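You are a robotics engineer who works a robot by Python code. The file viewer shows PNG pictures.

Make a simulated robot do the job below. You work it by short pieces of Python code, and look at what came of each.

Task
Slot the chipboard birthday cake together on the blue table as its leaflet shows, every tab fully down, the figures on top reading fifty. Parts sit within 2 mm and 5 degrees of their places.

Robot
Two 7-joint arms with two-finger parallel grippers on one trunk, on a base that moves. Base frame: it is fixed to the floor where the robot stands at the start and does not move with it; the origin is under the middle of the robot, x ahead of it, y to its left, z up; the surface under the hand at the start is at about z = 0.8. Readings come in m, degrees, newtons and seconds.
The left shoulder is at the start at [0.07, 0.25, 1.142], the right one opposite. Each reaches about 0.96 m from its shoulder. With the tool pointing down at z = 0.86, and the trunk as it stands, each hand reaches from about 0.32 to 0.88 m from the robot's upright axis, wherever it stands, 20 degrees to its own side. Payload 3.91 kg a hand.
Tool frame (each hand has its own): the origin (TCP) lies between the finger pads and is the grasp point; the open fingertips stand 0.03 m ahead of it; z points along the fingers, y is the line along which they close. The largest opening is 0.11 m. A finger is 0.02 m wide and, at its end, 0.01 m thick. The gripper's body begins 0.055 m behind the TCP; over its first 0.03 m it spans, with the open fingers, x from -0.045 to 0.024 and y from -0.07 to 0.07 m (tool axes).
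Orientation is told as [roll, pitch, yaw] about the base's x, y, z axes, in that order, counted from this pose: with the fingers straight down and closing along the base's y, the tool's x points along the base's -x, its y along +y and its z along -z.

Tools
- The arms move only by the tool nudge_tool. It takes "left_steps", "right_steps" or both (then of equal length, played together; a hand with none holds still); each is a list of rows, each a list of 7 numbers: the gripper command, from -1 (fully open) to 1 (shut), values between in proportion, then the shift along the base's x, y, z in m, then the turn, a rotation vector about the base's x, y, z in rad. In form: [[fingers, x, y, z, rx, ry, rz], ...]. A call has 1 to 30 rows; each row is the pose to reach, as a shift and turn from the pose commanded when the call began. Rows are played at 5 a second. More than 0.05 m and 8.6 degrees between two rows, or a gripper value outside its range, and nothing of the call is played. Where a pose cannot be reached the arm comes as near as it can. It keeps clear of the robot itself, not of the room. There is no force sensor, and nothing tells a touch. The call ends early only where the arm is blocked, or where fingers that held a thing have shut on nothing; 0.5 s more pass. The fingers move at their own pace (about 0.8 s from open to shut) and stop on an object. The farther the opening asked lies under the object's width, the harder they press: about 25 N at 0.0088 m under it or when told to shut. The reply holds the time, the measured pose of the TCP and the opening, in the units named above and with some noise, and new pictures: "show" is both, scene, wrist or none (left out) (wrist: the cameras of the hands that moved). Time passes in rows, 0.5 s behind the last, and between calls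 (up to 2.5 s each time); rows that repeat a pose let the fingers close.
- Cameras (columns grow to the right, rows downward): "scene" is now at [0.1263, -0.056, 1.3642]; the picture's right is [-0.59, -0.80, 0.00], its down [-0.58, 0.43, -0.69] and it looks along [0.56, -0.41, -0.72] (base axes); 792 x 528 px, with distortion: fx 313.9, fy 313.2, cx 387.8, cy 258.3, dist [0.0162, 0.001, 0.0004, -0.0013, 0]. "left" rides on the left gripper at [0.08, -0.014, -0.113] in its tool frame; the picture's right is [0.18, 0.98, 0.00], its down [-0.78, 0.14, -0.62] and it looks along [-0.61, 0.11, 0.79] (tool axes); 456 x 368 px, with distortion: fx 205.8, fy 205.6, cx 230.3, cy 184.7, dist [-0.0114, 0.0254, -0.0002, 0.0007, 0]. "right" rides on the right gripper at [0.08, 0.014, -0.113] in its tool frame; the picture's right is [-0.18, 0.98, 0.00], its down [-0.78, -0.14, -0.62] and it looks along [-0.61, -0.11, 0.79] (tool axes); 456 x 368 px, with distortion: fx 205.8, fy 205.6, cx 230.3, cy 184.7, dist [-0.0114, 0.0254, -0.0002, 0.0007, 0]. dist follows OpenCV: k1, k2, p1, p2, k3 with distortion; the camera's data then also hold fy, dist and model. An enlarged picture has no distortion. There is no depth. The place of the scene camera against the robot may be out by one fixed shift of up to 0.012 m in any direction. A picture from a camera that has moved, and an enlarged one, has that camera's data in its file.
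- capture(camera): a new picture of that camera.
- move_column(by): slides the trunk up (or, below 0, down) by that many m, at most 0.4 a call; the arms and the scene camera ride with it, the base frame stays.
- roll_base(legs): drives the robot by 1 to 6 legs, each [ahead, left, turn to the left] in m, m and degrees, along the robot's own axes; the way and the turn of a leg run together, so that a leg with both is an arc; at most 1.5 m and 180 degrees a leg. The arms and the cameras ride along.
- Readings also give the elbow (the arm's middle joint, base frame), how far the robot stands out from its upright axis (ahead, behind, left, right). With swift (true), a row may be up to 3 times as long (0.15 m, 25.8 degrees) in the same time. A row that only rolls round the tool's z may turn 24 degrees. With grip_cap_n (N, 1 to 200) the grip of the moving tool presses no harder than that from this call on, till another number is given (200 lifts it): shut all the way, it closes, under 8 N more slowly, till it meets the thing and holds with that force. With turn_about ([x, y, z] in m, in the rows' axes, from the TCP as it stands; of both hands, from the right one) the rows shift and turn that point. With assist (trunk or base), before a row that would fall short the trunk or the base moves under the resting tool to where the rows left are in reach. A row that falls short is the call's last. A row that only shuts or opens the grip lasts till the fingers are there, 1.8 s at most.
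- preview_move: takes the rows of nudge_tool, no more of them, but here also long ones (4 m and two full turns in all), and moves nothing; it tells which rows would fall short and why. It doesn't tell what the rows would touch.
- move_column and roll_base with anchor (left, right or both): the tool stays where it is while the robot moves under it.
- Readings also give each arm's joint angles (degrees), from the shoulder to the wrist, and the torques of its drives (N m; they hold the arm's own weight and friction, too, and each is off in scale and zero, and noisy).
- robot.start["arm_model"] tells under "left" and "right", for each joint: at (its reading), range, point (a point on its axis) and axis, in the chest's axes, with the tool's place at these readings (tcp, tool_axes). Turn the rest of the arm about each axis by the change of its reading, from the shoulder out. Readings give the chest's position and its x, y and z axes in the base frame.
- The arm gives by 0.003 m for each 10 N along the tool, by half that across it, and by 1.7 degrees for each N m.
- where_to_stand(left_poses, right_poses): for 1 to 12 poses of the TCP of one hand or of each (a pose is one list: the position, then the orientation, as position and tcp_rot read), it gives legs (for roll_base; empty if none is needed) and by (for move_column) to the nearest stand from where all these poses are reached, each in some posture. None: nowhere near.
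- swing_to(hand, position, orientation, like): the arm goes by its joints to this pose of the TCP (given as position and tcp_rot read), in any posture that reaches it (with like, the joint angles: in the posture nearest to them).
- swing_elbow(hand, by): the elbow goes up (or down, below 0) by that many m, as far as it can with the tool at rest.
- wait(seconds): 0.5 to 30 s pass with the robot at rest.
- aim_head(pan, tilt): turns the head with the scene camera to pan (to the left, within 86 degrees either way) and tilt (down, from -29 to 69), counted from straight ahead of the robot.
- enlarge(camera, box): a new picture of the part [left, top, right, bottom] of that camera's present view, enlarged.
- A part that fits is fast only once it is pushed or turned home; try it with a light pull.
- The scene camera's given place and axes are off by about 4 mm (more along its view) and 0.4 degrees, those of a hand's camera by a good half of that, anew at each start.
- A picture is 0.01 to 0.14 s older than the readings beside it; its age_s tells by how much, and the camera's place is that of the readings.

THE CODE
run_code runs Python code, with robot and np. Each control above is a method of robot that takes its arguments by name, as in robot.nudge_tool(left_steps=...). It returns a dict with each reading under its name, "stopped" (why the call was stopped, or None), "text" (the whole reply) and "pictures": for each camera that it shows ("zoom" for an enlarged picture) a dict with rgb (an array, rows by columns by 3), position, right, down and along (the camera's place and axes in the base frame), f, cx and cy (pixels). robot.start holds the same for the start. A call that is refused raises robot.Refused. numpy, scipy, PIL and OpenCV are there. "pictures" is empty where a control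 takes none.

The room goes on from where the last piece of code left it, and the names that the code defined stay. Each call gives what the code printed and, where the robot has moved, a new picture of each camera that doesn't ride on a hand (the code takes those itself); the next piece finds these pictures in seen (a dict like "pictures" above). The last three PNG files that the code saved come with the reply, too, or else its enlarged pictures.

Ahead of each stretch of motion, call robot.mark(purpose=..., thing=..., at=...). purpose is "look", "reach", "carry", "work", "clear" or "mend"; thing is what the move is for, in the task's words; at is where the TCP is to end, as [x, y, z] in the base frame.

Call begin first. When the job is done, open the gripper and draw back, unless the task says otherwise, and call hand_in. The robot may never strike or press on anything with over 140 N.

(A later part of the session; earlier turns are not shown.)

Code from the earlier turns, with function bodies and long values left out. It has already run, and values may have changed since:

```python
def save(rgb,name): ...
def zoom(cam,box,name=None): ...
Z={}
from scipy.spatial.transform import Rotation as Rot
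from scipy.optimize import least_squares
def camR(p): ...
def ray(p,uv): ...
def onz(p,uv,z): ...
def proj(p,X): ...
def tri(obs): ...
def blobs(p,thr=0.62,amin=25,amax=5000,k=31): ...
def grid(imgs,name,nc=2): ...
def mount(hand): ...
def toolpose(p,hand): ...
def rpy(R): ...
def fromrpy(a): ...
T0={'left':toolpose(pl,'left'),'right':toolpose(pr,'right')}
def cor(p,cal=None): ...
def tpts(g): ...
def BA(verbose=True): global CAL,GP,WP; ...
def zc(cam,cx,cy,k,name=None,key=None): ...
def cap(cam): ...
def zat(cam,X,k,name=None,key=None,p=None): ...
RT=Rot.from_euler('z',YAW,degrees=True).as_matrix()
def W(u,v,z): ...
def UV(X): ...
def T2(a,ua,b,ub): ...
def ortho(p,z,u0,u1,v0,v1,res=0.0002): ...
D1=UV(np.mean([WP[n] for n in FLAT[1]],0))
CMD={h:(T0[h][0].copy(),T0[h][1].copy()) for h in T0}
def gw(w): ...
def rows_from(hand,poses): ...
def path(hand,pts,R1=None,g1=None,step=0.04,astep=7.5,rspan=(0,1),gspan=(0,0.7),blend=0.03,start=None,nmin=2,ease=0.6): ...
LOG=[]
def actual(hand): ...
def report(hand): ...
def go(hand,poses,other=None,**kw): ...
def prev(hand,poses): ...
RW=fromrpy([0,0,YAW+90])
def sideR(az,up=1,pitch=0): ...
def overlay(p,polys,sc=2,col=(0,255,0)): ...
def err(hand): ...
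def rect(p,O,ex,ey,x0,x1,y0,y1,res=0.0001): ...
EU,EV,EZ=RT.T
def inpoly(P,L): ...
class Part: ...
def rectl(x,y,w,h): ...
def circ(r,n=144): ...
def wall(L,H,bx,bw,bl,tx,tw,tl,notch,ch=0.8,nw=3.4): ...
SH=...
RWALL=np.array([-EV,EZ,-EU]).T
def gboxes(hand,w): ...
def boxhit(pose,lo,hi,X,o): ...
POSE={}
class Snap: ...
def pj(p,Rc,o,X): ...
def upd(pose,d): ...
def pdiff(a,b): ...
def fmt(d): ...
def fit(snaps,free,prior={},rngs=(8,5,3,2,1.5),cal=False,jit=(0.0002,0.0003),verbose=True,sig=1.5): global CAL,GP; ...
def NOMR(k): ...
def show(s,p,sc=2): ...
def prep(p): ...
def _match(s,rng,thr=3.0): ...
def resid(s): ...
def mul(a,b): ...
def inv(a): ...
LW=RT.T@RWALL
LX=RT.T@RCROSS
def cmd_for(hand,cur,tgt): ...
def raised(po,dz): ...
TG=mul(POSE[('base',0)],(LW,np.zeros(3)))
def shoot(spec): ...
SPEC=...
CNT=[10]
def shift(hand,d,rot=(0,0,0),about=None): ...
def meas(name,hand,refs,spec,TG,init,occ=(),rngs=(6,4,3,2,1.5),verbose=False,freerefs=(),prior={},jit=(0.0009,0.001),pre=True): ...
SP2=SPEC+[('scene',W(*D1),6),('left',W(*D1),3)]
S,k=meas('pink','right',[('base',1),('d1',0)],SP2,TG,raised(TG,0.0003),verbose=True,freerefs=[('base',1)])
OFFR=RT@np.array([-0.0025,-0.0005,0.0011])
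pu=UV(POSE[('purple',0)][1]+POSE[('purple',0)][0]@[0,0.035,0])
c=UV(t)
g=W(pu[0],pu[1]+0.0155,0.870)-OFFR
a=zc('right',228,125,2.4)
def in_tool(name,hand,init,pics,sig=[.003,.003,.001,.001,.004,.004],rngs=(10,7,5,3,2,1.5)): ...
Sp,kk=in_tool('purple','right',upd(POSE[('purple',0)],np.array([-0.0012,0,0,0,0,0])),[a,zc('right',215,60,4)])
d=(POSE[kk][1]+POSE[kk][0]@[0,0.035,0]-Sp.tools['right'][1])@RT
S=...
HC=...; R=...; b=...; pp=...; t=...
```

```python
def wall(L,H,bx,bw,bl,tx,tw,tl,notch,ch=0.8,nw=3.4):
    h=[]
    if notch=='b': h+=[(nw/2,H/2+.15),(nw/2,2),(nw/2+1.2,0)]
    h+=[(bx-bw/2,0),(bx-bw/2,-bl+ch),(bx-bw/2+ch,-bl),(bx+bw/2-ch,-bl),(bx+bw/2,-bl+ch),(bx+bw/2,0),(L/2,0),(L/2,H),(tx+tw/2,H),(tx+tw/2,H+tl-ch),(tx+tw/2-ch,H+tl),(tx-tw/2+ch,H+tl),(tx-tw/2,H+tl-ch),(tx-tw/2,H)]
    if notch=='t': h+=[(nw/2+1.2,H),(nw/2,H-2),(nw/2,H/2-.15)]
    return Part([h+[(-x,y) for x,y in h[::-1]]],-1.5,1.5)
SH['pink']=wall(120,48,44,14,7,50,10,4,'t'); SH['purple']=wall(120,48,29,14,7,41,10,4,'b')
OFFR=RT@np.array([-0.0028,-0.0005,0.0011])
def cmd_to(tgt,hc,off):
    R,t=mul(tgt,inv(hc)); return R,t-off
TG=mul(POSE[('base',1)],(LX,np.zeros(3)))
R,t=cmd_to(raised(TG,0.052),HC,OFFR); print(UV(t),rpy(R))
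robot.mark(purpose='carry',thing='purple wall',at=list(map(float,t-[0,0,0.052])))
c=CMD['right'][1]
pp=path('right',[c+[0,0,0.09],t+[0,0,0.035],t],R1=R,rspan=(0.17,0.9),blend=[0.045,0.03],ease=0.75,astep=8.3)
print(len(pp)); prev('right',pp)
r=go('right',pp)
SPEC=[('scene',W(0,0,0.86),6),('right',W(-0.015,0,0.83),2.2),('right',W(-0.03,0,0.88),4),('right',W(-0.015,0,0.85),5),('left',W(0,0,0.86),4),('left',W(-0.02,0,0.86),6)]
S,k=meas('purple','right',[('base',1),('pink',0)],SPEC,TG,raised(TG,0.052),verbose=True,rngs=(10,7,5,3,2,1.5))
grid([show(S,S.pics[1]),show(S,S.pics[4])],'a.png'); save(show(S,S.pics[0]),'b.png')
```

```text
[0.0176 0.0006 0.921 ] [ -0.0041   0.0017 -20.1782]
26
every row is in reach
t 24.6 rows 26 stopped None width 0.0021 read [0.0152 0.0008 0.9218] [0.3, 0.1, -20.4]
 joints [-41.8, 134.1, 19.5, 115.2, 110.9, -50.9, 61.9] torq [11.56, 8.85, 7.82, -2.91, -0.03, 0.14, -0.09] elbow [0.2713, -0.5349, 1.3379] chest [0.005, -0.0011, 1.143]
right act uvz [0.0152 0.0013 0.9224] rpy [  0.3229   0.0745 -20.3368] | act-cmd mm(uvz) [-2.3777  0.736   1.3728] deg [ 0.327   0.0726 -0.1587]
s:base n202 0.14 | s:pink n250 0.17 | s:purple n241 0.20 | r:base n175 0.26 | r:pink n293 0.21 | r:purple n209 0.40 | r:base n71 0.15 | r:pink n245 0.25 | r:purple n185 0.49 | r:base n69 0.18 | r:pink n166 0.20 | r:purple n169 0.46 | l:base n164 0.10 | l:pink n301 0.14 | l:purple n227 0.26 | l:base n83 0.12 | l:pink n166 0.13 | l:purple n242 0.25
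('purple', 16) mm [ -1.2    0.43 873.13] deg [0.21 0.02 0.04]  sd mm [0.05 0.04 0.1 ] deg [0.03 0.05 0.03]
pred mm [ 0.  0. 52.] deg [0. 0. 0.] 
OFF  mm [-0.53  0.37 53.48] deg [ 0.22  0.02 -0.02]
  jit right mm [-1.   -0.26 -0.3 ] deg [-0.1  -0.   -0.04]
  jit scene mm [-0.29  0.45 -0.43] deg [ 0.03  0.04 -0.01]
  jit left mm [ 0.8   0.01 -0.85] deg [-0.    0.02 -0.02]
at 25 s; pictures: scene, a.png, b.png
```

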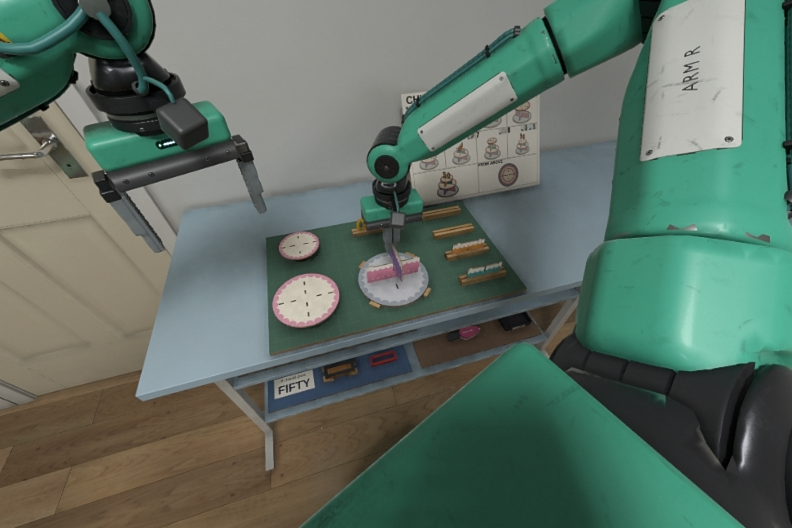

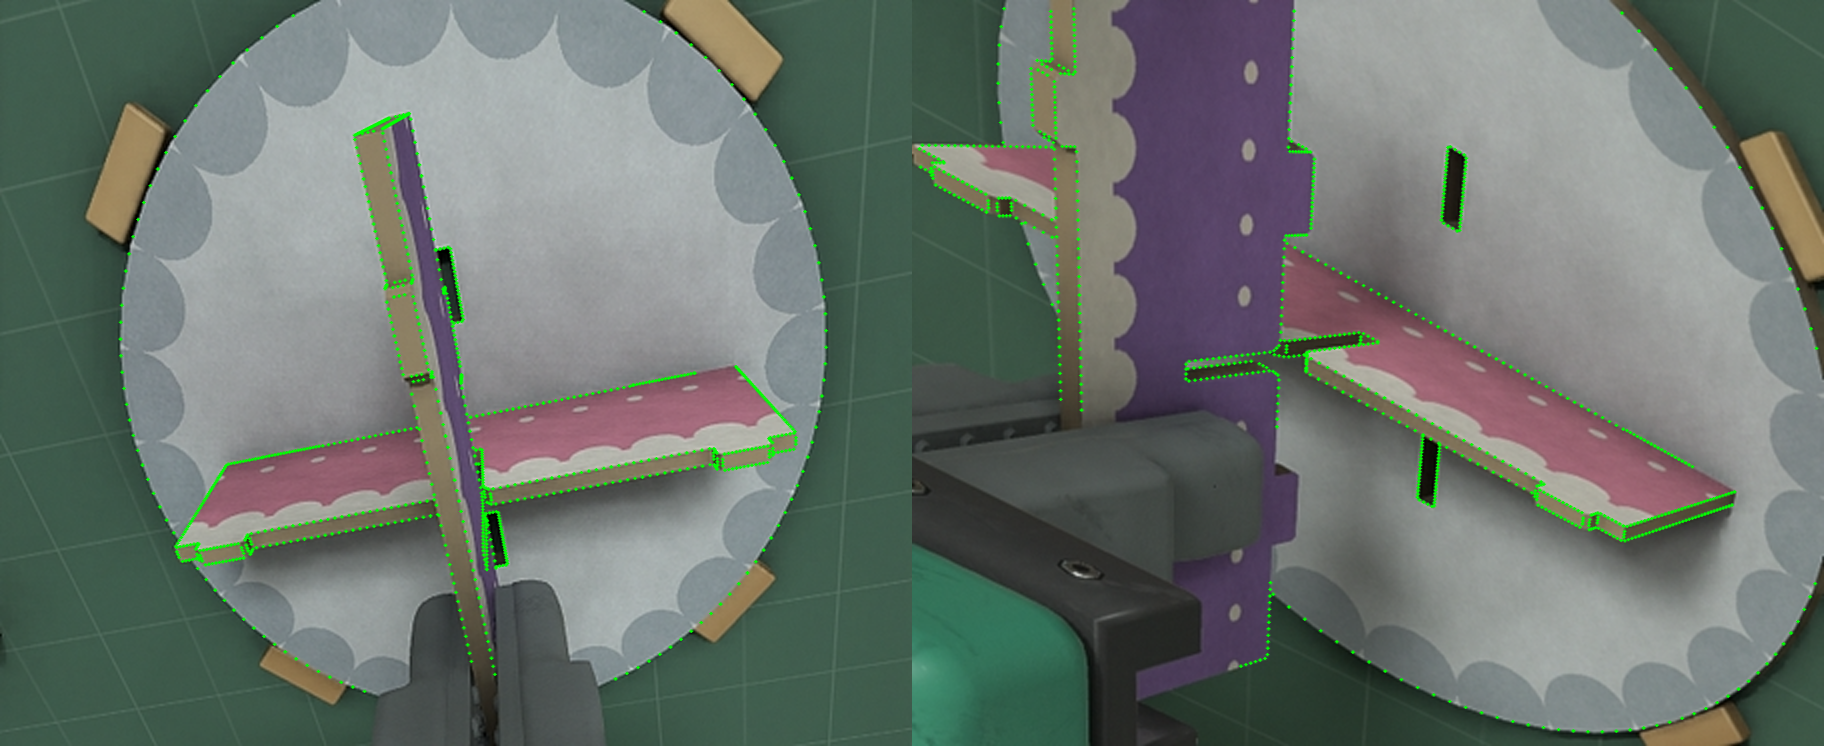

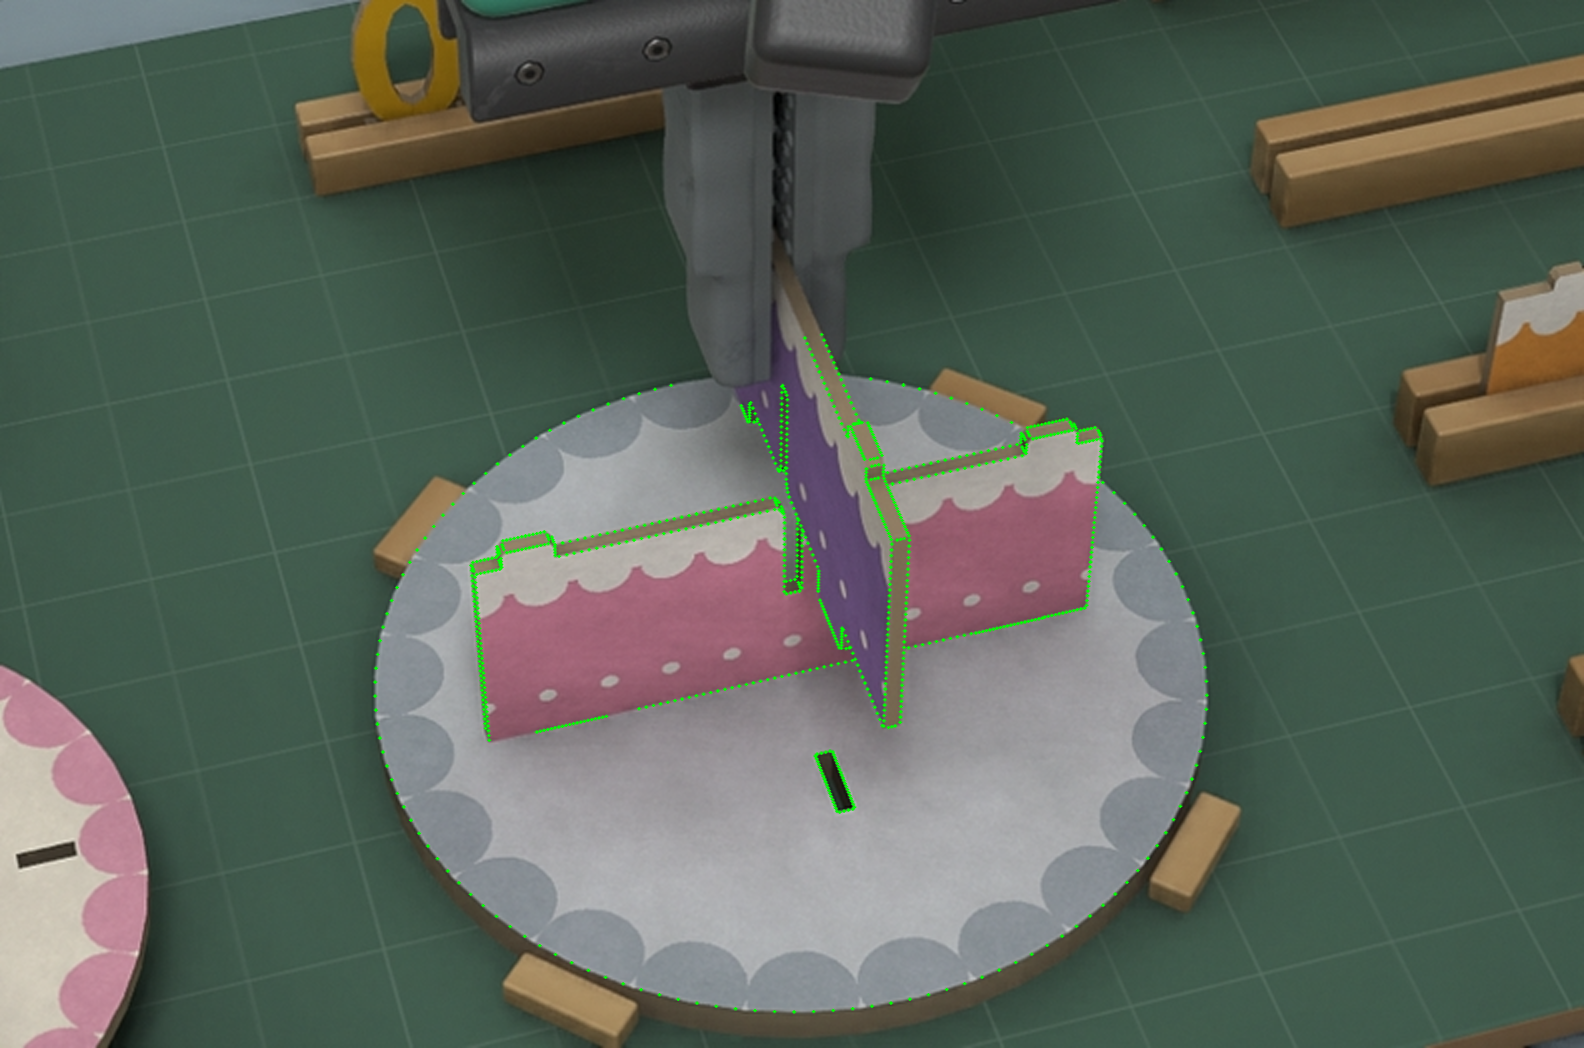

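```python
HC=mul(inv(CMD['right']),POSE[k])
R,t1=shift('right',[0.53,-0.37,-8]); R,t2=shift('right',[0.53,-0.37,-45.3])
r=go('right',path('right',[t1,t2],step=0.011,blend=0.003,ease=0.4))
SPEC=[('scene',W(0,0,0.84),6),('right',W(-0.015,0,0.83),1.9),('right',W(-0.035,0,0.85),4),('right',W(-0.025,0,0.825),6),('left',W(0,0,0.84),4),('left',W(-0.02,0.01,0.84),6)]
S,k=meas('purple','right',[('base',1),('pink',0)],SPEC,TG,mul(CMD['right'],HC),verbose=True,rngs=(8,5,3,2,1.5),freerefs=[('pink',0)])
grid([show(S,S.pics[2]),show(S,S.pics[5])],'a.png')
```

```text
t 26.1 rows 6 stopped None width 0.0021 read [0.0157 0.0002 0.8765] [0.3, 0.1, -20.4]
 joints [-47.8, 135.3, 18.9, 114.1, 107.1, -45.6, 64.2] torq [12.07, 7.66, 7.35, -2.32, -0.02, 0.1, -0.03] elbow [0.297, -0.5288, 1.3253] chest [0.0051, -0.0011, 1.1429]
right act uvz [ 0.0158 -0.      0.8767] rpy [  0.3061   0.0618 -20.4077] | act-cmd mm(uvz) [-2.3566 -0.2111  0.9945] deg [ 0.3102  0.0597 -0.2296]
s:base n151 0.14 | s:pink n179 0.15 | s:purple n182 0.23 | r:base n129 0.29 | r:pink n325 0.26 | r:purple n182 0.27 | r:base n20 0.20 | r:pink n51 0.09 | r:purple n161 0.26 | r:base n14 0.38 | r:pink n22 0.10 | r:purple n127 0.38 | l:base n99 0.21 | l:pink n251 0.18 | l:purple n167 0.25 | l:base n47 0.22 | l:pink n202 0.20 | l:purple n164 0.31
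('purple', 17) mm [ -0.91  -0.02 827.15] deg [ 0.22  0.08 -0.01]  sd mm [0.07 0.04 0.16] deg [0.04 0.07 0.05]
('pink', 0) mm [ -0.57  -0.22 819.64] deg [-0.11 -0.05 -0.03]  sd mm [0.06 0.06 0.12] deg [0.08 0.05 0.05]
pred mm [0.   0.   8.18] deg [ 0.22  0.02 -0.02] 
OFF  mm [-0.24 -0.08  7.5 ] deg [ 0.22  0.08 -0.06]
  jit right mm [-0.37 -0.72 -0.37] deg [-0.12  0.08 -0.08]
  jit scene mm [-0.3  -0.2  -0.36] deg [-0.02  0.02  0.02]
  jit left mm [ 0.65  0.56 -0.73] deg [0.05 0.04 0.  ]
at 26 s; pictures: scene, a.png
```

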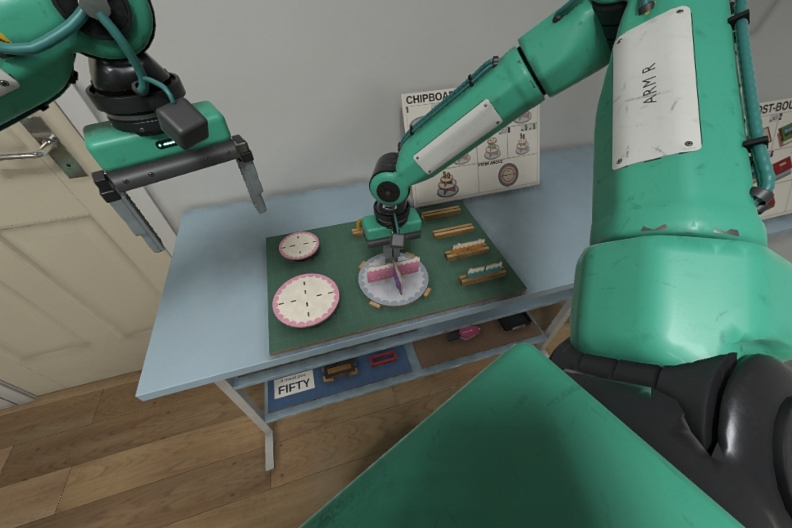

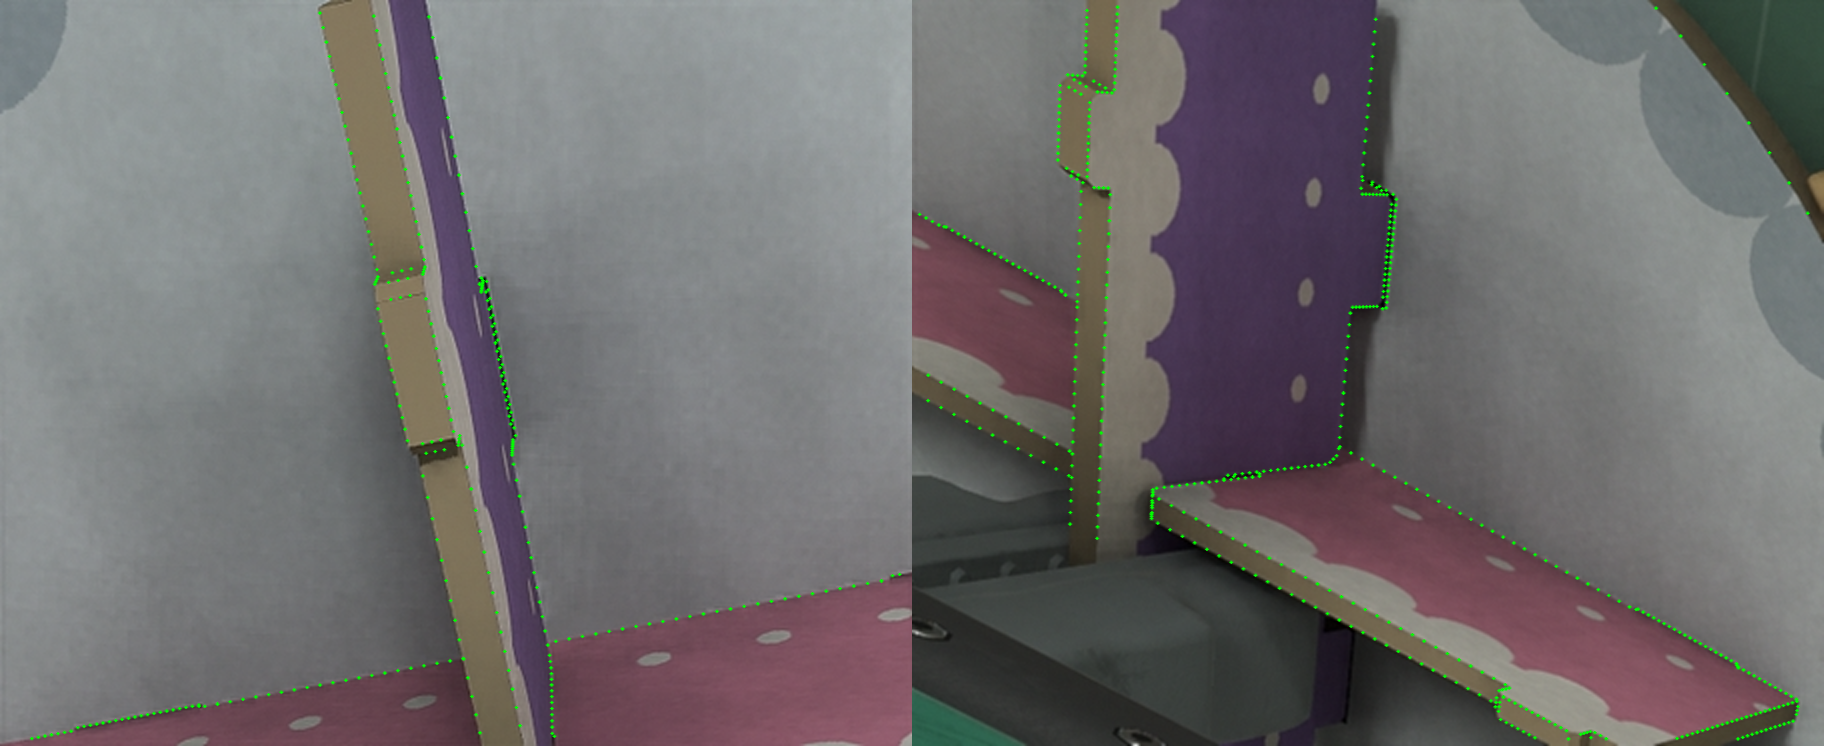

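```python
HC=mul(inv(CMD['right']),POSE[k])
robot.mark(purpose='work',thing='purple wall',at=list(map(float,CMD['right'][1]-[0,0,0.0075])))
r=go('right',[(*shift('right',[0.15,0.05,-z]),1.0) for z in (1.5,4.5,8,10.5)])
S,k=meas('purple','right',[('base',1),('pink',0)],SPEC,TG,raised(TG,0.0005),verbose=True,rngs=(8,5,3,2,1.5),freerefs=[('pink',0)])
print('cmd',fmt(pdiff(mul(CMD['right'],HC),TG)))
grid([show(S,S.pics[2]),show(S,S.pics[5])],'a.png')
```

```text
t 27.3 rows 4 stopped None width 0.0021 read [0.0173 0.0009 0.8694] [0.2, 0.0, -20.3]
 joints [-49.1, 135.6, 19.0, 113.6, 106.5, -44.8, 64.4] torq [9.33, 7.21, 6.38, -2.31, -0.02, 0.26, -0.1] elbow [0.3003, -0.5257, 1.3176] chest [0.0035, 0.0002, 1.142]
right act uvz [ 0.0172 -0.001   0.8701] rpy [  0.1586  -0.0097 -20.3093] | act-cmd mm(uvz) [-1.0824 -1.2302  4.8302] deg [ 0.1626 -0.0115 -0.1311]
s:base n165 0.17 | s:pink n175 0.17 | s:purple n185 0.20 | r:base n123 0.25 | r:pink n332 0.20 | r:purple n190 0.34 | r:base n6 0.40 | r:pink n44 0.11 | r:purple n157 0.26 | r:pink n18 0.13 | r:purple n106 0.43 | l:base n109 0.16 | l:pink n256 0.10 | l:purple n207 0.27 | l:base n64 0.11 | l:pink n194 0.16 | l:purple n174 0.33
('purple', 18) mm [ -0.61   0.27 819.73] deg [ 0.16  0.09 -0.02]  sd mm [0.07 0.05 0.13] deg [0.04 0.08 0.05]
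('pink', 0) mm [ -0.52   0.11 819.71] deg [-0.08  0.02  0.04]  sd mm [0.06 0.06 0.11] deg [0.08 0.05 0.05]
pred mm [0.  0.  0.5] deg [0. 0. 0.] 
OFF  mm [0.06 0.21 0.08] deg [ 0.16  0.09 -0.08]
  jit right mm [ 0.71 -1.91 -0.86] deg [-0.05  0.1   0.05]
  jit scene mm [-0.54  0.24  0.04] deg [0.01 0.04 0.04]
  jit left mm [-0.13 -0.06 -1.52] deg [ 0.1  -0.01 -0.01]
cmd mm [-0.09 -0.03 -3.  ] deg [ 0.22  0.08 -0.06]
at 27 s; pictures: scene, a.png
```

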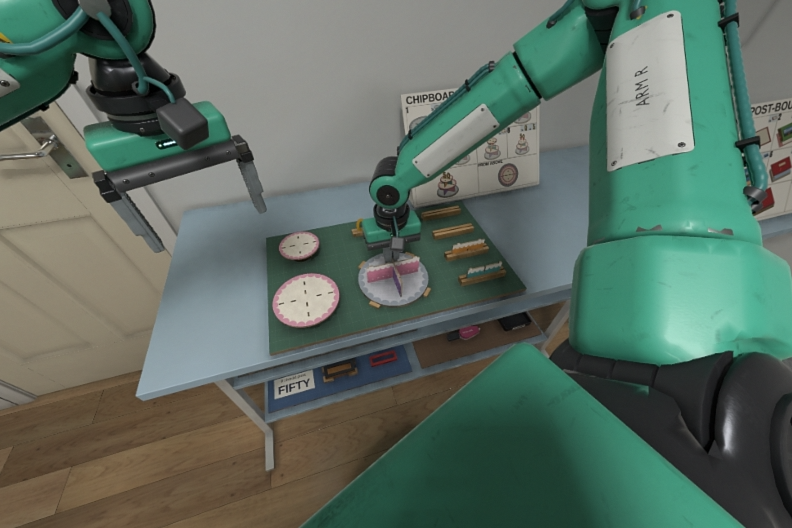

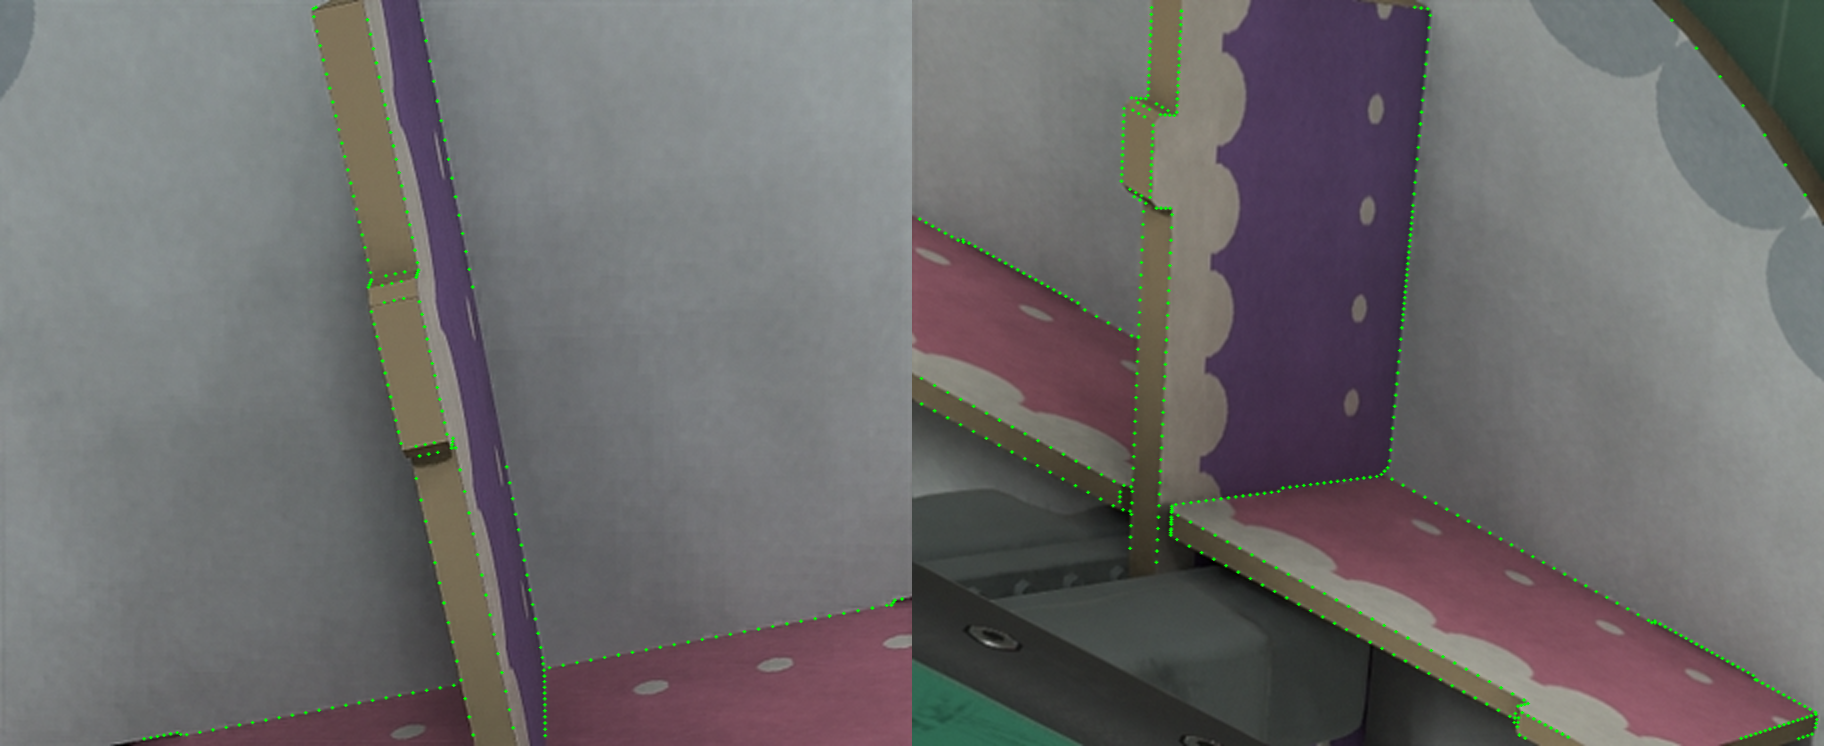

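```python
POSE[('purple',1)]=POSE[k]
for uv in [(65,0),(215,110),(440,262)]: print('table edge',UV(onz(cor(Z['l_mc']),uv,0.802)))
print('mat',T2('l_mc',(204,138),'s_mc',(1181-792,253)))
AM=robot.start['arm_model']; CH=np.array([0.0045,-0.002,1.142])
def fk(hand,q,full=False):
    m=AM[hand]; R=np.eye(3); t=np.zeros(3); pts=[]
    for j in range(7):
        p=np.array(m['point'][j]); pts.append(R@p+t+CH)
        Q=Rot.from_rotvec(np.array(m['axis'][j])*np.radians(q[j]-m['at'][j])).as_matrix()
        t=t+R@(p-Q@p); R=R@Q
    out=(R@np.array(m['tool_axes']).T,R@np.array(m['tcp'])+t+CH)
    return (out,np.array(pts)) if full else out
o,pts=fk('right',r['right_joint angles'],True); print(UV(o[1]),rpy(o[0]),pts[3])
def ikall(hand,R,t,n=60):
    rg=np.array(AM[hand]['range']); rs=np.random.RandomState(0); sol=[]
    for i in range(n):
        def f(q):
            a,b=fk(hand,q); return np.r_[(b-t)*10,Rot.from_matrix(a@R.T).as_rotvec()]
        s=least_squares(f,rg[:,0]+rs.rand(7)*(rg[:,1]-rg[:,0]),bounds=rg.T,x_scale=30,max_nfev=60)
        if s.cost<1e-7: sol.append((np.min(np.minimum(s.x-rg[:,0],rg[:,1]-s.x)),s.x,fk(hand,s.x,True)[1]))
    return sorted(sol,key=lambda a:-a[0])
DC=POSE[('d1',0)][1]-[0,0,0.0022]; PC=POSE[('base',1)][1]+[0,0,0.0502]
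for up in (-1,):
    R=sideR(-25,up)
    for nm,c in (('pick',DC),('place',PC)):
        print(up,nm)
        for m,q,pts in ikall('left',R,c-R[:,2]*0.076,30)[:8]: print(round(m),np.round(q),'elbow',pts[3],'wrist',pts[5])
R=sideR(-25,-1); g1=DC-R[:,2]*0.076; g2=PC-R[:,2]*0.076
pp=path('left',[g1-R[:,2]*0.06+[0,0,0.0],g1-R[:,2]*0.03],R1=R,rspan=(0,0.8)); print(len(pp))
prev('left',pp+[(R,g1,1),(R,g1+[0,0,0.05],1),(R,g2+[0,0,0.02],1),(R,g2,1),(R,g2-R[:,2]*0.04,1)])
```

```text
table edge [-0.1244  0.1973  0.802 ]
table edge [-0.1219  0.2787  0.802 ]
table edge [-0.1226  0.4208  0.802 ]
mat (array([-0.1099,  0.2794,  0.8095]), [0.23, 0.23])
[0.0161 0.0011 0.8734] [  0.2233  -0.4004 -20.2276] [ 0.3022 -0.5244  1.3201]
-1 pick
32 [ 11.  15. -54. 112. -23. -21. 129.] elbow [0.1557 0.3369 0.7603] wrist [0.349  0.0318 0.8435]
32 [  9.  14. -53. 112. -20. -20. 125.] elbow [0.1486 0.3315 0.7576] wrist [0.349  0.0318 0.8435]
32 [  7.  12. -49. 112. -12. -19. 114.] elbow [0.1308 0.317  0.7517] wrist [0.349  0.0319 0.8435]
30 [ 15.  18. -59. 112. -32. -23. 142.] elbow [0.1826 0.3551 0.772 ] wrist [0.3489 0.0318 0.8435]
28 [ -1.   5. -41. 112.  13. -19.  81.] elbow [0.0834 0.2696 0.7422] wrist [0.349  0.0319 0.8435]
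26 [ -2.   3. -39. 112.  19. -20.  72.] elbow [0.0717 0.2556 0.7416] wrist [0.349  0.0319 0.8435]
22 [ 20.  20. -65. 112. 142.  26. -27.] elbow [0.2102 0.3707 0.7863] wrist [0.349  0.0319 0.8434]
21 [ 19.  20. -63. 112. -37. -26. 151.] elbow [0.2037 0.3673 0.7828] wrist [0.3489 0.0318 0.8435]
-1 place
19 [ 31.  -4. -81.  96. 135.  44. -19.] elbow [0.2773 0.2037 0.802 ] wrist [ 0.3056 -0.1595  0.8698]
16 [ 20.  -7. -71.  96. -45. -35. 147.] elbow [0.2114 0.1854 0.7726] wrist [ 0.3056 -0.1595  0.8699]
15 [ 15.  -8. -67.  96. -43. -31. 140.] elbow [0.1815 0.1735 0.7648] wrist [ 0.3056 -0.1595  0.8699]
12 [ 30.  -4. -80.  96. -45. -43. 160.] elbow [0.2721 0.2027 0.799 ] wrist [ 0.3056 -0.1595  0.8699]
11 [  8. -12. -60.  96. -38. -26. 127.] elbow [0.1358 0.1509 0.7595] wrist [ 0.3056 -0.1595  0.8699]
11 [  7. -12. -60.  96. -38. -25. 125.] elbow [0.1312 0.1483 0.7595] wrist [ 0.3056 -0.1595  0.8699]
8 [  65.   -8. -113.   96.  -33.  -68. -164.] elbow [0.4255 0.1761 0.9712] wrist [ 0.3056 -0.1595  0.8699]
7 [  2. -16. -55.  96. 150.  21. -70.] elbow [0.0944 0.1254 0.7622] wrist [ 0.3056 -0.1595  0.8698]
27
Traceback (most recent call last):
  File "code35", line 31, in <module>
    prev('left',pp+[(R,g1,1),(R,g1+[0,0,0.05],1),(R,g2+[0,0,0.02],1),(R,g2,1),(R,g2-R[:,2]*0.04,1)])
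    ~~~~^^^^^^^^^^^^^^^^^^^^^^^^^^^^^^^^^^^^^^^^^^^^^^^^^^^^^^^^^^^^^^^^^^^^^^^^^^^^^^^^^^^^^^^^^^^^
  File "code14", line 49, in prev
    def prev(hand,poses): print(robot.preview_move(**{hand+'_steps':rows_from(hand,poses)})['text'])
                                ~~~~~~~~~~~~~~~~~~^^^^^^^^^^^^^^^^^^^^^^^^^^^^^^^^^^^^^^^^^
Refused: the rows must be a list of 1 to 30 entries
at 27 s; pictures: none, as the robot has not moved
```

```python
for az in (-22,-27,-33):
    R=sideR(az,-1); g1=DC-R[:,2]*0.076; g2=PC-R[:,2]*0.076
    pp=path('left',[g1-R[:,2]*0.06+[0,0,0.0],g1-R[:,2]*0.03],R1=R,rspan=(0,0.85),ease=0.4,astep=8.4); print(az,len(pp))
    prev('left',pp+[(R,g1,1),(R,g1+[0,0,0.05],1),(R,(g1+g2)/2+[0,0,0.035],1),(R,g2+[0,0,0.02],1),(R,g2,1),(R,g2-R[:,2]*0.03,1)])
    print(robot.where_to_stand(left_poses=[[*map(float,g),*map(float,rpy(R))] for g in (g1-R[:,2]*0.04,g1,g2,g2-R[:,2]*0.04)])['text'])
for az in (25,):
  for up in (1,-1):
    R=sideR(az,up); g1=DC-R[:,2]*0.076; g2=PC-R[:,2]*0.076
    pp=path('right',[CMD['right'][1]+[0,0,0.12],g1-R[:,2]*0.06+[0,0,0.1],g1-R[:,2]*0.03],R1=R,rspan=(0.1,0.85),ease=0.4,astep=20,step=0.1); print('right',az,up,len(pp),R[:,0]@RT)
    prev('right',pp+[(R,g1,1),(R,g1+[0,0,0.05],1),(R,(g1+g2)/2+[0,0,0.035],1),(R,g2+[0,0,0.02],1),(R,g2,1),(R,g2-R[:,2]*0.03,1)])
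```

```text
-22 20
every row is in reach
legs: []
by: 0.0
-27 20
left hand would fall short: row 23, 24, 25, 26 (row 23: the arm would meet the robot's body; short by 0.036 m and 0.0 degrees; another posture of the arm reaches the last pose; with assist the robot looks for a place from which the rows are in reach)
legs: []
by: 0.0
-33 19
left hand would fall short: row 23, 24, 25 (row 23: the arm would meet the robot's body; short by 0.073 m and 0.0 degrees; another posture of the arm reaches the last pose; with assist the robot looks for a place from which the rows are in reach)
legs: []
by: -0.1
right 25 1 10 [-0.4226  0.9063  0.    ]
right hand would fall short: row 5, 6, 7, 8, 9, 10, 11, 12, 13, 14, 15, 16 (row 5: joint 4 at its end (1 is at the shoulder); short by 0.009 m and 3.0 degrees; another posture of the arm reaches the last pose; with assist the robot looks for a place from which the rows are in reach)
right 25 -1 13 [ 0.4226 -0.9063  0.    ]
right hand would fall short: row 7, 8, 9, 10, 11, 12, 13, 14, 15, 16, 17, 18, 19 (row 7: joint 4 at its end (1 is at the shoulder); short by 0.038 m and 16.0 degrees; another posture of the arm reaches the last pose; with assist the robot looks for a place from which the rows are in reach)
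at 27 s; pictures: scene
```

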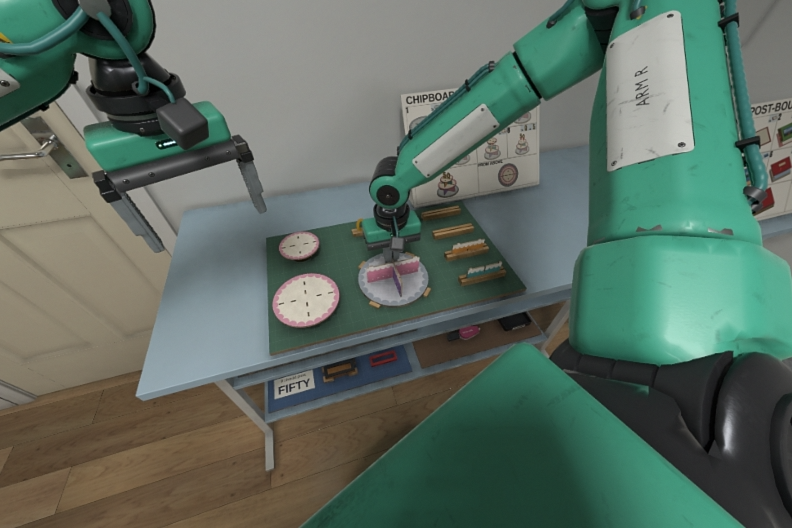

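```python
r=go('right',[(*shift('right',[0,0,z]),1.0) for z in (3.0,5.5)])
POSE[('base',2)]=POSE[('base',1)]; POSE[('pink',3)]=POSE[('pink',0)]
SP2=SPEC+[('scene',W(*D1),6),('left',W(*D1),3)]
S,k=meas('purple','right',[('base',2),('pink',3),('d1',0)],SP2,TG,raised(TG,0.001),verbose=True,rngs=(8,5,3,2,1.5),freerefs=[('base',2),('pink',3)])
print('rel',fmt(pdiff(POSE[k],mul(POSE[('base',2)],(LX,np.zeros(3))))))
print('cmd',fmt(pdiff(mul(CMD['right'],HC),TG)))
grid([S.pics[2]['rgb'],S.pics[5]['rgb']],'a.png')
```

```text
t 28.2 rows 2 stopped None width 0.0021 read [0.0177 0.0001 0.8734] [0.2, 0.0, -20.3]
 joints [-48.5, 135.4, 18.9, 113.9, 106.7, -45.2, 64.4] torq [12.04, 8.26, 7.95, -2.23, -0.04, 0.2, -0.02] elbow [0.3, -0.5247, 1.3208] chest [0.0041, -0.0015, 1.1426]
right act uvz [ 0.0162 -0.001   0.8723] rpy [  0.1691   0.0636 -20.2334] | act-cmd mm(uvz) [-2.122  -1.2267  1.5253] deg [ 0.1732  0.062  -0.0552]
s:base n158 0.11 | s:pink n178 0.12 | s:d1 n66 0.12 | s:purple n186 0.20 | r:base n124 0.21 | r:pink n328 0.17 | r:purple n177 0.28 | r:base n22 0.19 | r:pink n45 0.13 | r:purple n162 0.26 | r:base n2 0.36 | r:pink n19 0.18 | r:purple n113 0.35 | l:base n115 0.13 | l:pink n252 0.12 | l:purple n193 0.34 | l:base n62 0.15 | l:pink n175 0.16 | l:purple n168 0.28 | s:base n43 0.15 | s:pink n38 0.25 | s:d1 n366 0.10 | l:base n33 0.14 | l:pink n21 0.32 | l:d1 n304 0.13
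('purple', 19) mm [ -0.18  -0.38 822.39] deg [0.16 0.13 0.06]  sd mm [0.15 0.08 0.22] deg [0.04 0.07 0.05]
('base', 2) mm [ -0.24  -0.48 819.62] deg [-0.04  0.06  0.28]  sd mm [0.15 0.07 0.21] deg [0.07 0.07 0.05]
('pink', 3) mm [ -0.1   -0.48 819.64] deg [-0.13  0.1   0.23]  sd mm [0.15 0.09 0.21] deg [0.08 0.05 0.05]
pred mm [0. 0. 1.] deg [0. 0. 0.] 
OFF  mm [ 0.49 -0.44  2.75] deg [0.17 0.13 0.01]
  jit right mm [ 0.37 -0.39 -0.24] deg [-0.06  0.08  0.06]
  jit scene mm [ 0.12  0.19 -0.03] deg [0.   0.01 0.02]
  jit left mm [ 0.02 -1.2  -0.28] deg [ 0.13  0.01 -0.08]
rel mm [0.06 0.1  2.77] deg [ 0.2   0.06 -0.22]
cmd mm [-0.09 -0.03  2.5 ] deg [ 0.22  0.08 -0.06]
at 28 s; pictures: scene, a.png
```

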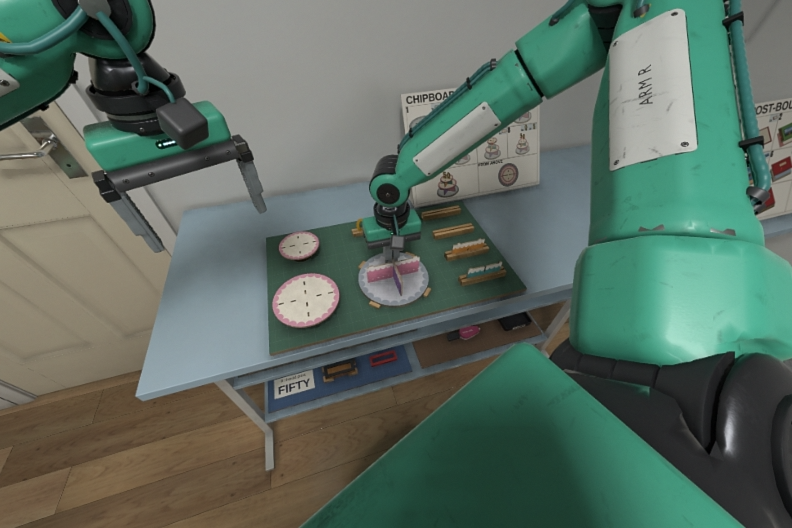

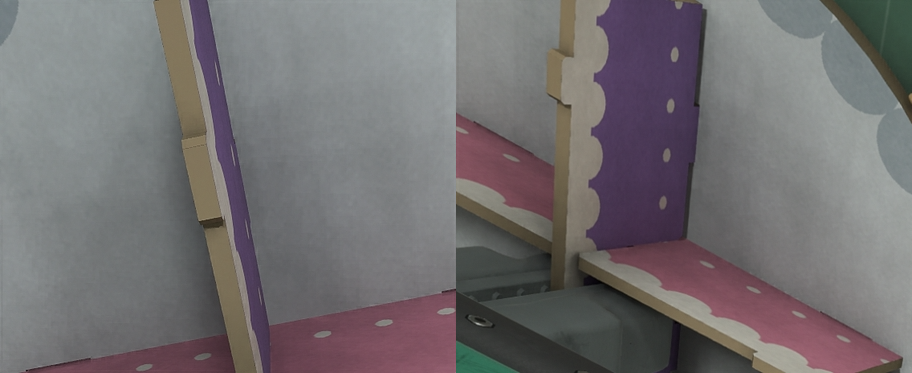

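```python
r=go('right',[(*shift('right',[0,0,-z]),1.0) for z in (3.0,7.0,10.5)])
TG=mul(POSE[('base',2)],(LX,np.zeros(3)))
S,k=meas('purple','right',[('base',2),('pink',3),('d1',0)],SP2,TG,raised(TG,0.0),verbose=False,rngs=(8,5,3,2,1.5),freerefs=[('base',2),('pink',3)])
print('rel',fmt(pdiff(POSE[k],mul(POSE[('base',2)],(LX,np.zeros(3))))))
r=go('right',[(*shift('right',[0,0,z]),1.0) for z in (4.0,7.5,9.5)])
S,k=meas('purple','right',[('base',2),('pink',3),('d1',0)],SP2,TG,raised(TG,0.001),verbose=True,rngs=(8,5,3,2,1.5),freerefs=[('base',2),('pink',3)])
print('rel',fmt(pdiff(POSE[k],mul(POSE[('base',2)],(LX,np.zeros(3))))))
print('cmd',fmt(pdiff(mul(CMD['right'],HC),TG)))
grid([S.pics[2]['rgb'],S.pics[5]['rgb']],'a.png')
```

```text
t 29.2 rows 3 stopped None width 0.0021 read [0.0164 0.0002 0.8698] [0.0, 0.0, -20.3]
 joints [-49.3, 135.7, 19.1, 113.4, 106.5, -45.0, 64.4] torq [6.42, 5.54, 2.41, -0.02, 0.16, 0.29, -0.18] elbow [0.3021, -0.5253, 1.3176] chest [0.0028, -0.0002, 1.1429]
right act uvz [0.0174 0.0015 0.8689] rpy [  0.0557  -0.0254 -20.1977] | act-cmd mm(uvz) [-0.8809  1.2267  8.6776] deg [ 0.0598 -0.0271 -0.0194]
pred mm [0. 0. 0.] deg [0. 0. 0.] 
OFF  mm [-0.12  0.27 -0.04] deg [-0.17  0.07 -0.21]
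rel mm [-0.06  0.13  0.03] deg [-0.18  0.03 -0.12]
t 30.3 rows 3 stopped None width 0.0021 read [0.0177 0.0006 0.8708] [0.1, 0.1, -20.3]
 joints [-48.7, 135.5, 19.0, 113.8, 106.5, -45.1, 64.5] torq [12.2, 7.16, 7.64, -2.54, 0.03, 0.01, -0.14] elbow [0.3021, -0.5262, 1.3202] chest [0.0051, -0.0015, 1.1429]
right act uvz [0.0156 0.0007 0.8715] rpy [  0.1158   0.022  -20.3217] | act-cmd mm(uvz) [-2.7534  0.4213  1.7965] deg [ 0.1199  0.0202 -0.1435]
s:base n151 0.11 | s:pink n180 0.15 | s:d1 n66 0.09 | s:purple n185 0.23 | r:base n122 0.20 | r:pink n334 0.22 | r:purple n182 0.23 | r:base n18 0.07 | r:pink n48 0.08 | r:purple n162 0.27 | r:pink n20 0.25 | r:purple n110 0.42 | l:base n113 0.13 | l:pink n253 0.13 | l:purple n176 0.28 | l:base n62 0.09 | l:pink n200 0.14 | l:purple n152 0.42 | s:base n44 0.16 | s:pink n39 0.21 | s:d1 n366 0.10 | l:base n32 0.16 | l:pink n24 0.36 | l:d1 n304 0.11
('purple', 21) mm [ -0.96   0.01 820.25] deg [0.01 0.22 0.01]  sd mm [0.15 0.08 0.22] deg [0.05 0.08 0.05]
('base', 2) mm [ -0.58  -0.21 819.63] deg [-0.04  0.07  0.06]  sd mm [0.15 0.07 0.21] deg [0.07 0.07 0.06]
('pink', 3) mm [ -0.53  -0.13 819.66] deg [-0.14  0.03 -0.03]  sd mm [0.15 0.09 0.21] deg [0.08 0.05 0.05]
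pred mm [0. 0. 1.] deg [0. 0. 0.] 
OFF  mm [-0.72  0.49  0.63] deg [ 0.05  0.16 -0.28]
  jit right mm [-0.72 -1.01  0.75] deg [-0.06  0.09 -0.04]
  jit scene mm [0.15 0.35 0.11] deg [0.01 0.01 0.02]
  jit left mm [ 0.33  0.38 -1.27] deg [ 0.09 -0.02 -0.01]
rel mm [-0.38  0.22  0.62] deg [ 0.04  0.15 -0.05]
cmd mm [-0.52  0.51  1.53] deg [ 0.26  0.02 -0.29]
at 30 s; pictures: scene, a.png
```

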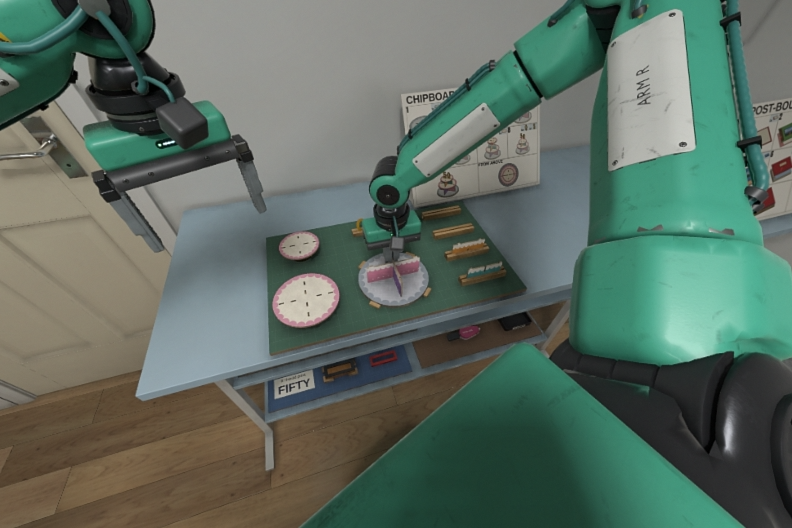

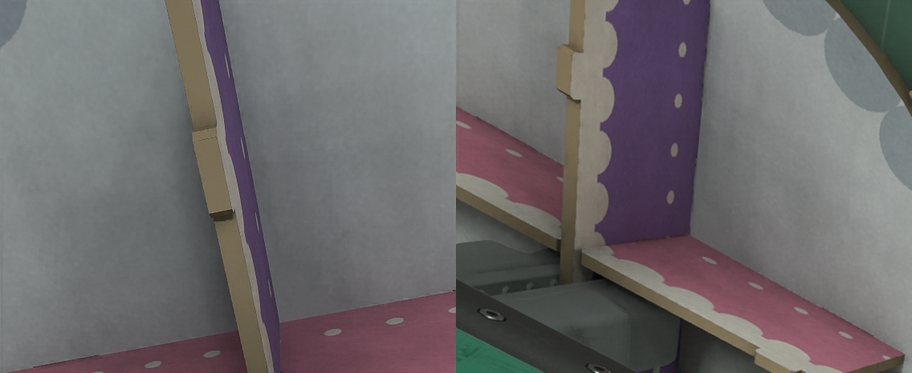

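```python
lp=np.array([x['left_position'] for x in LOG]); print(lp.mean(0),lp.std(0)); OFFL=lp.mean(0)-CMD['left'][1]; print(OFFL)
R,t=shift('right',[0.2,0,-2.2])
robot.mark(purpose='clear',thing='purple wall',at=list(map(float,W(-0.01,-0.05,1.0))))
r=go('right',[(R,t,1.0),(R,t,gw(0.024))])
RS=sideR(-22,-1); AX=RS[:,2]; g1=DC-AX*0.076-OFFL
robot.mark(purpose='reach',thing='big disc',at=list(map(float,g1)))
pl_=path('left',[g1-AX*0.06,g1-AX*0.03],R1=RS,g1=gw(0.018),rspan=(0,0.85),ease=0.5,astep=8.4)
pr_=path('right',[t+[0,0,0.085],W(-0.01,-0.05,1.0)],R1=RW,rspan=(0.28,1),blend=0.04,ease=0.3,astep=8.4,nmin=len(pl_))
print(len(pl_),len(pr_))
if len(pr_)>len(pl_): pl_=path('left',[g1-AX*0.06,g1-AX*0.03],R1=RS,g1=gw(0.018),rspan=(0,0.85),ease=0.5,astep=8.4,nmin=len(pr_))
print(robot.preview_move(left_steps=rows_from('left',pl_),right_steps=rows_from('right',pr_))['text'])
r=go('left',pl_,other=pr_)
grid([cap('left')['rgb'],cap('right')['rgb']],'a.png'); zat('scene',W(-0.06,0.2,0.84),4,'b.png')
```

```text
[ 0.4962 -0.0673  1.144 ] [0.0007 0.0007 0.0003]
[ 0.0026  0.     -0.0003]
t 30.9 rows 2 stopped None width 0.0245 read [0.0163 0.0002 0.8686] [0.1, 0.3, -20.2]
 joints [-49.0, 135.5, 19.0, 113.8, 106.4, -44.9, 64.6] torq [12.4, 7.02, 7.35, -2.15, -0.03, 0.1, -0.08] elbow [0.3008, -0.5273, 1.3197] chest [0.0051, -0.0016, 1.143]
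right act uvz [0.0167 0.0007 0.8683] rpy [  0.1187   0.1457 -20.3386] | act-cmd mm(uvz) [-1.8437  0.4782  0.7234] deg [ 0.1228  0.1439 -0.1605]
21 21
every row is in reach
t 38.0 rows 21 stopped None width 0.0181 read [-0.1259  0.2345  0.8434] [-89.8, -0.1, 47.7]
 joints [-14.0, -5.7, -30.5, 117.2, -146.5, 24.3, -133.4] torq [4.09, -7.19, -2.27, 11.47, 0.23, -0.39, 0.05] elbow [-0.0106, 0.1997, 0.752] chest [0.0029, -0.0007, 1.1417]
left act uvz [-0.1265  0.2345  0.8431] rpy [-89.794   -0.135   47.6822] | act-cmd mm(uvz) [ 0.2835  1.1008 -0.6894] deg [ 0.2024  0.1403 -0.0867]
at 38 s; pictures: scene, a.png, b.png
```

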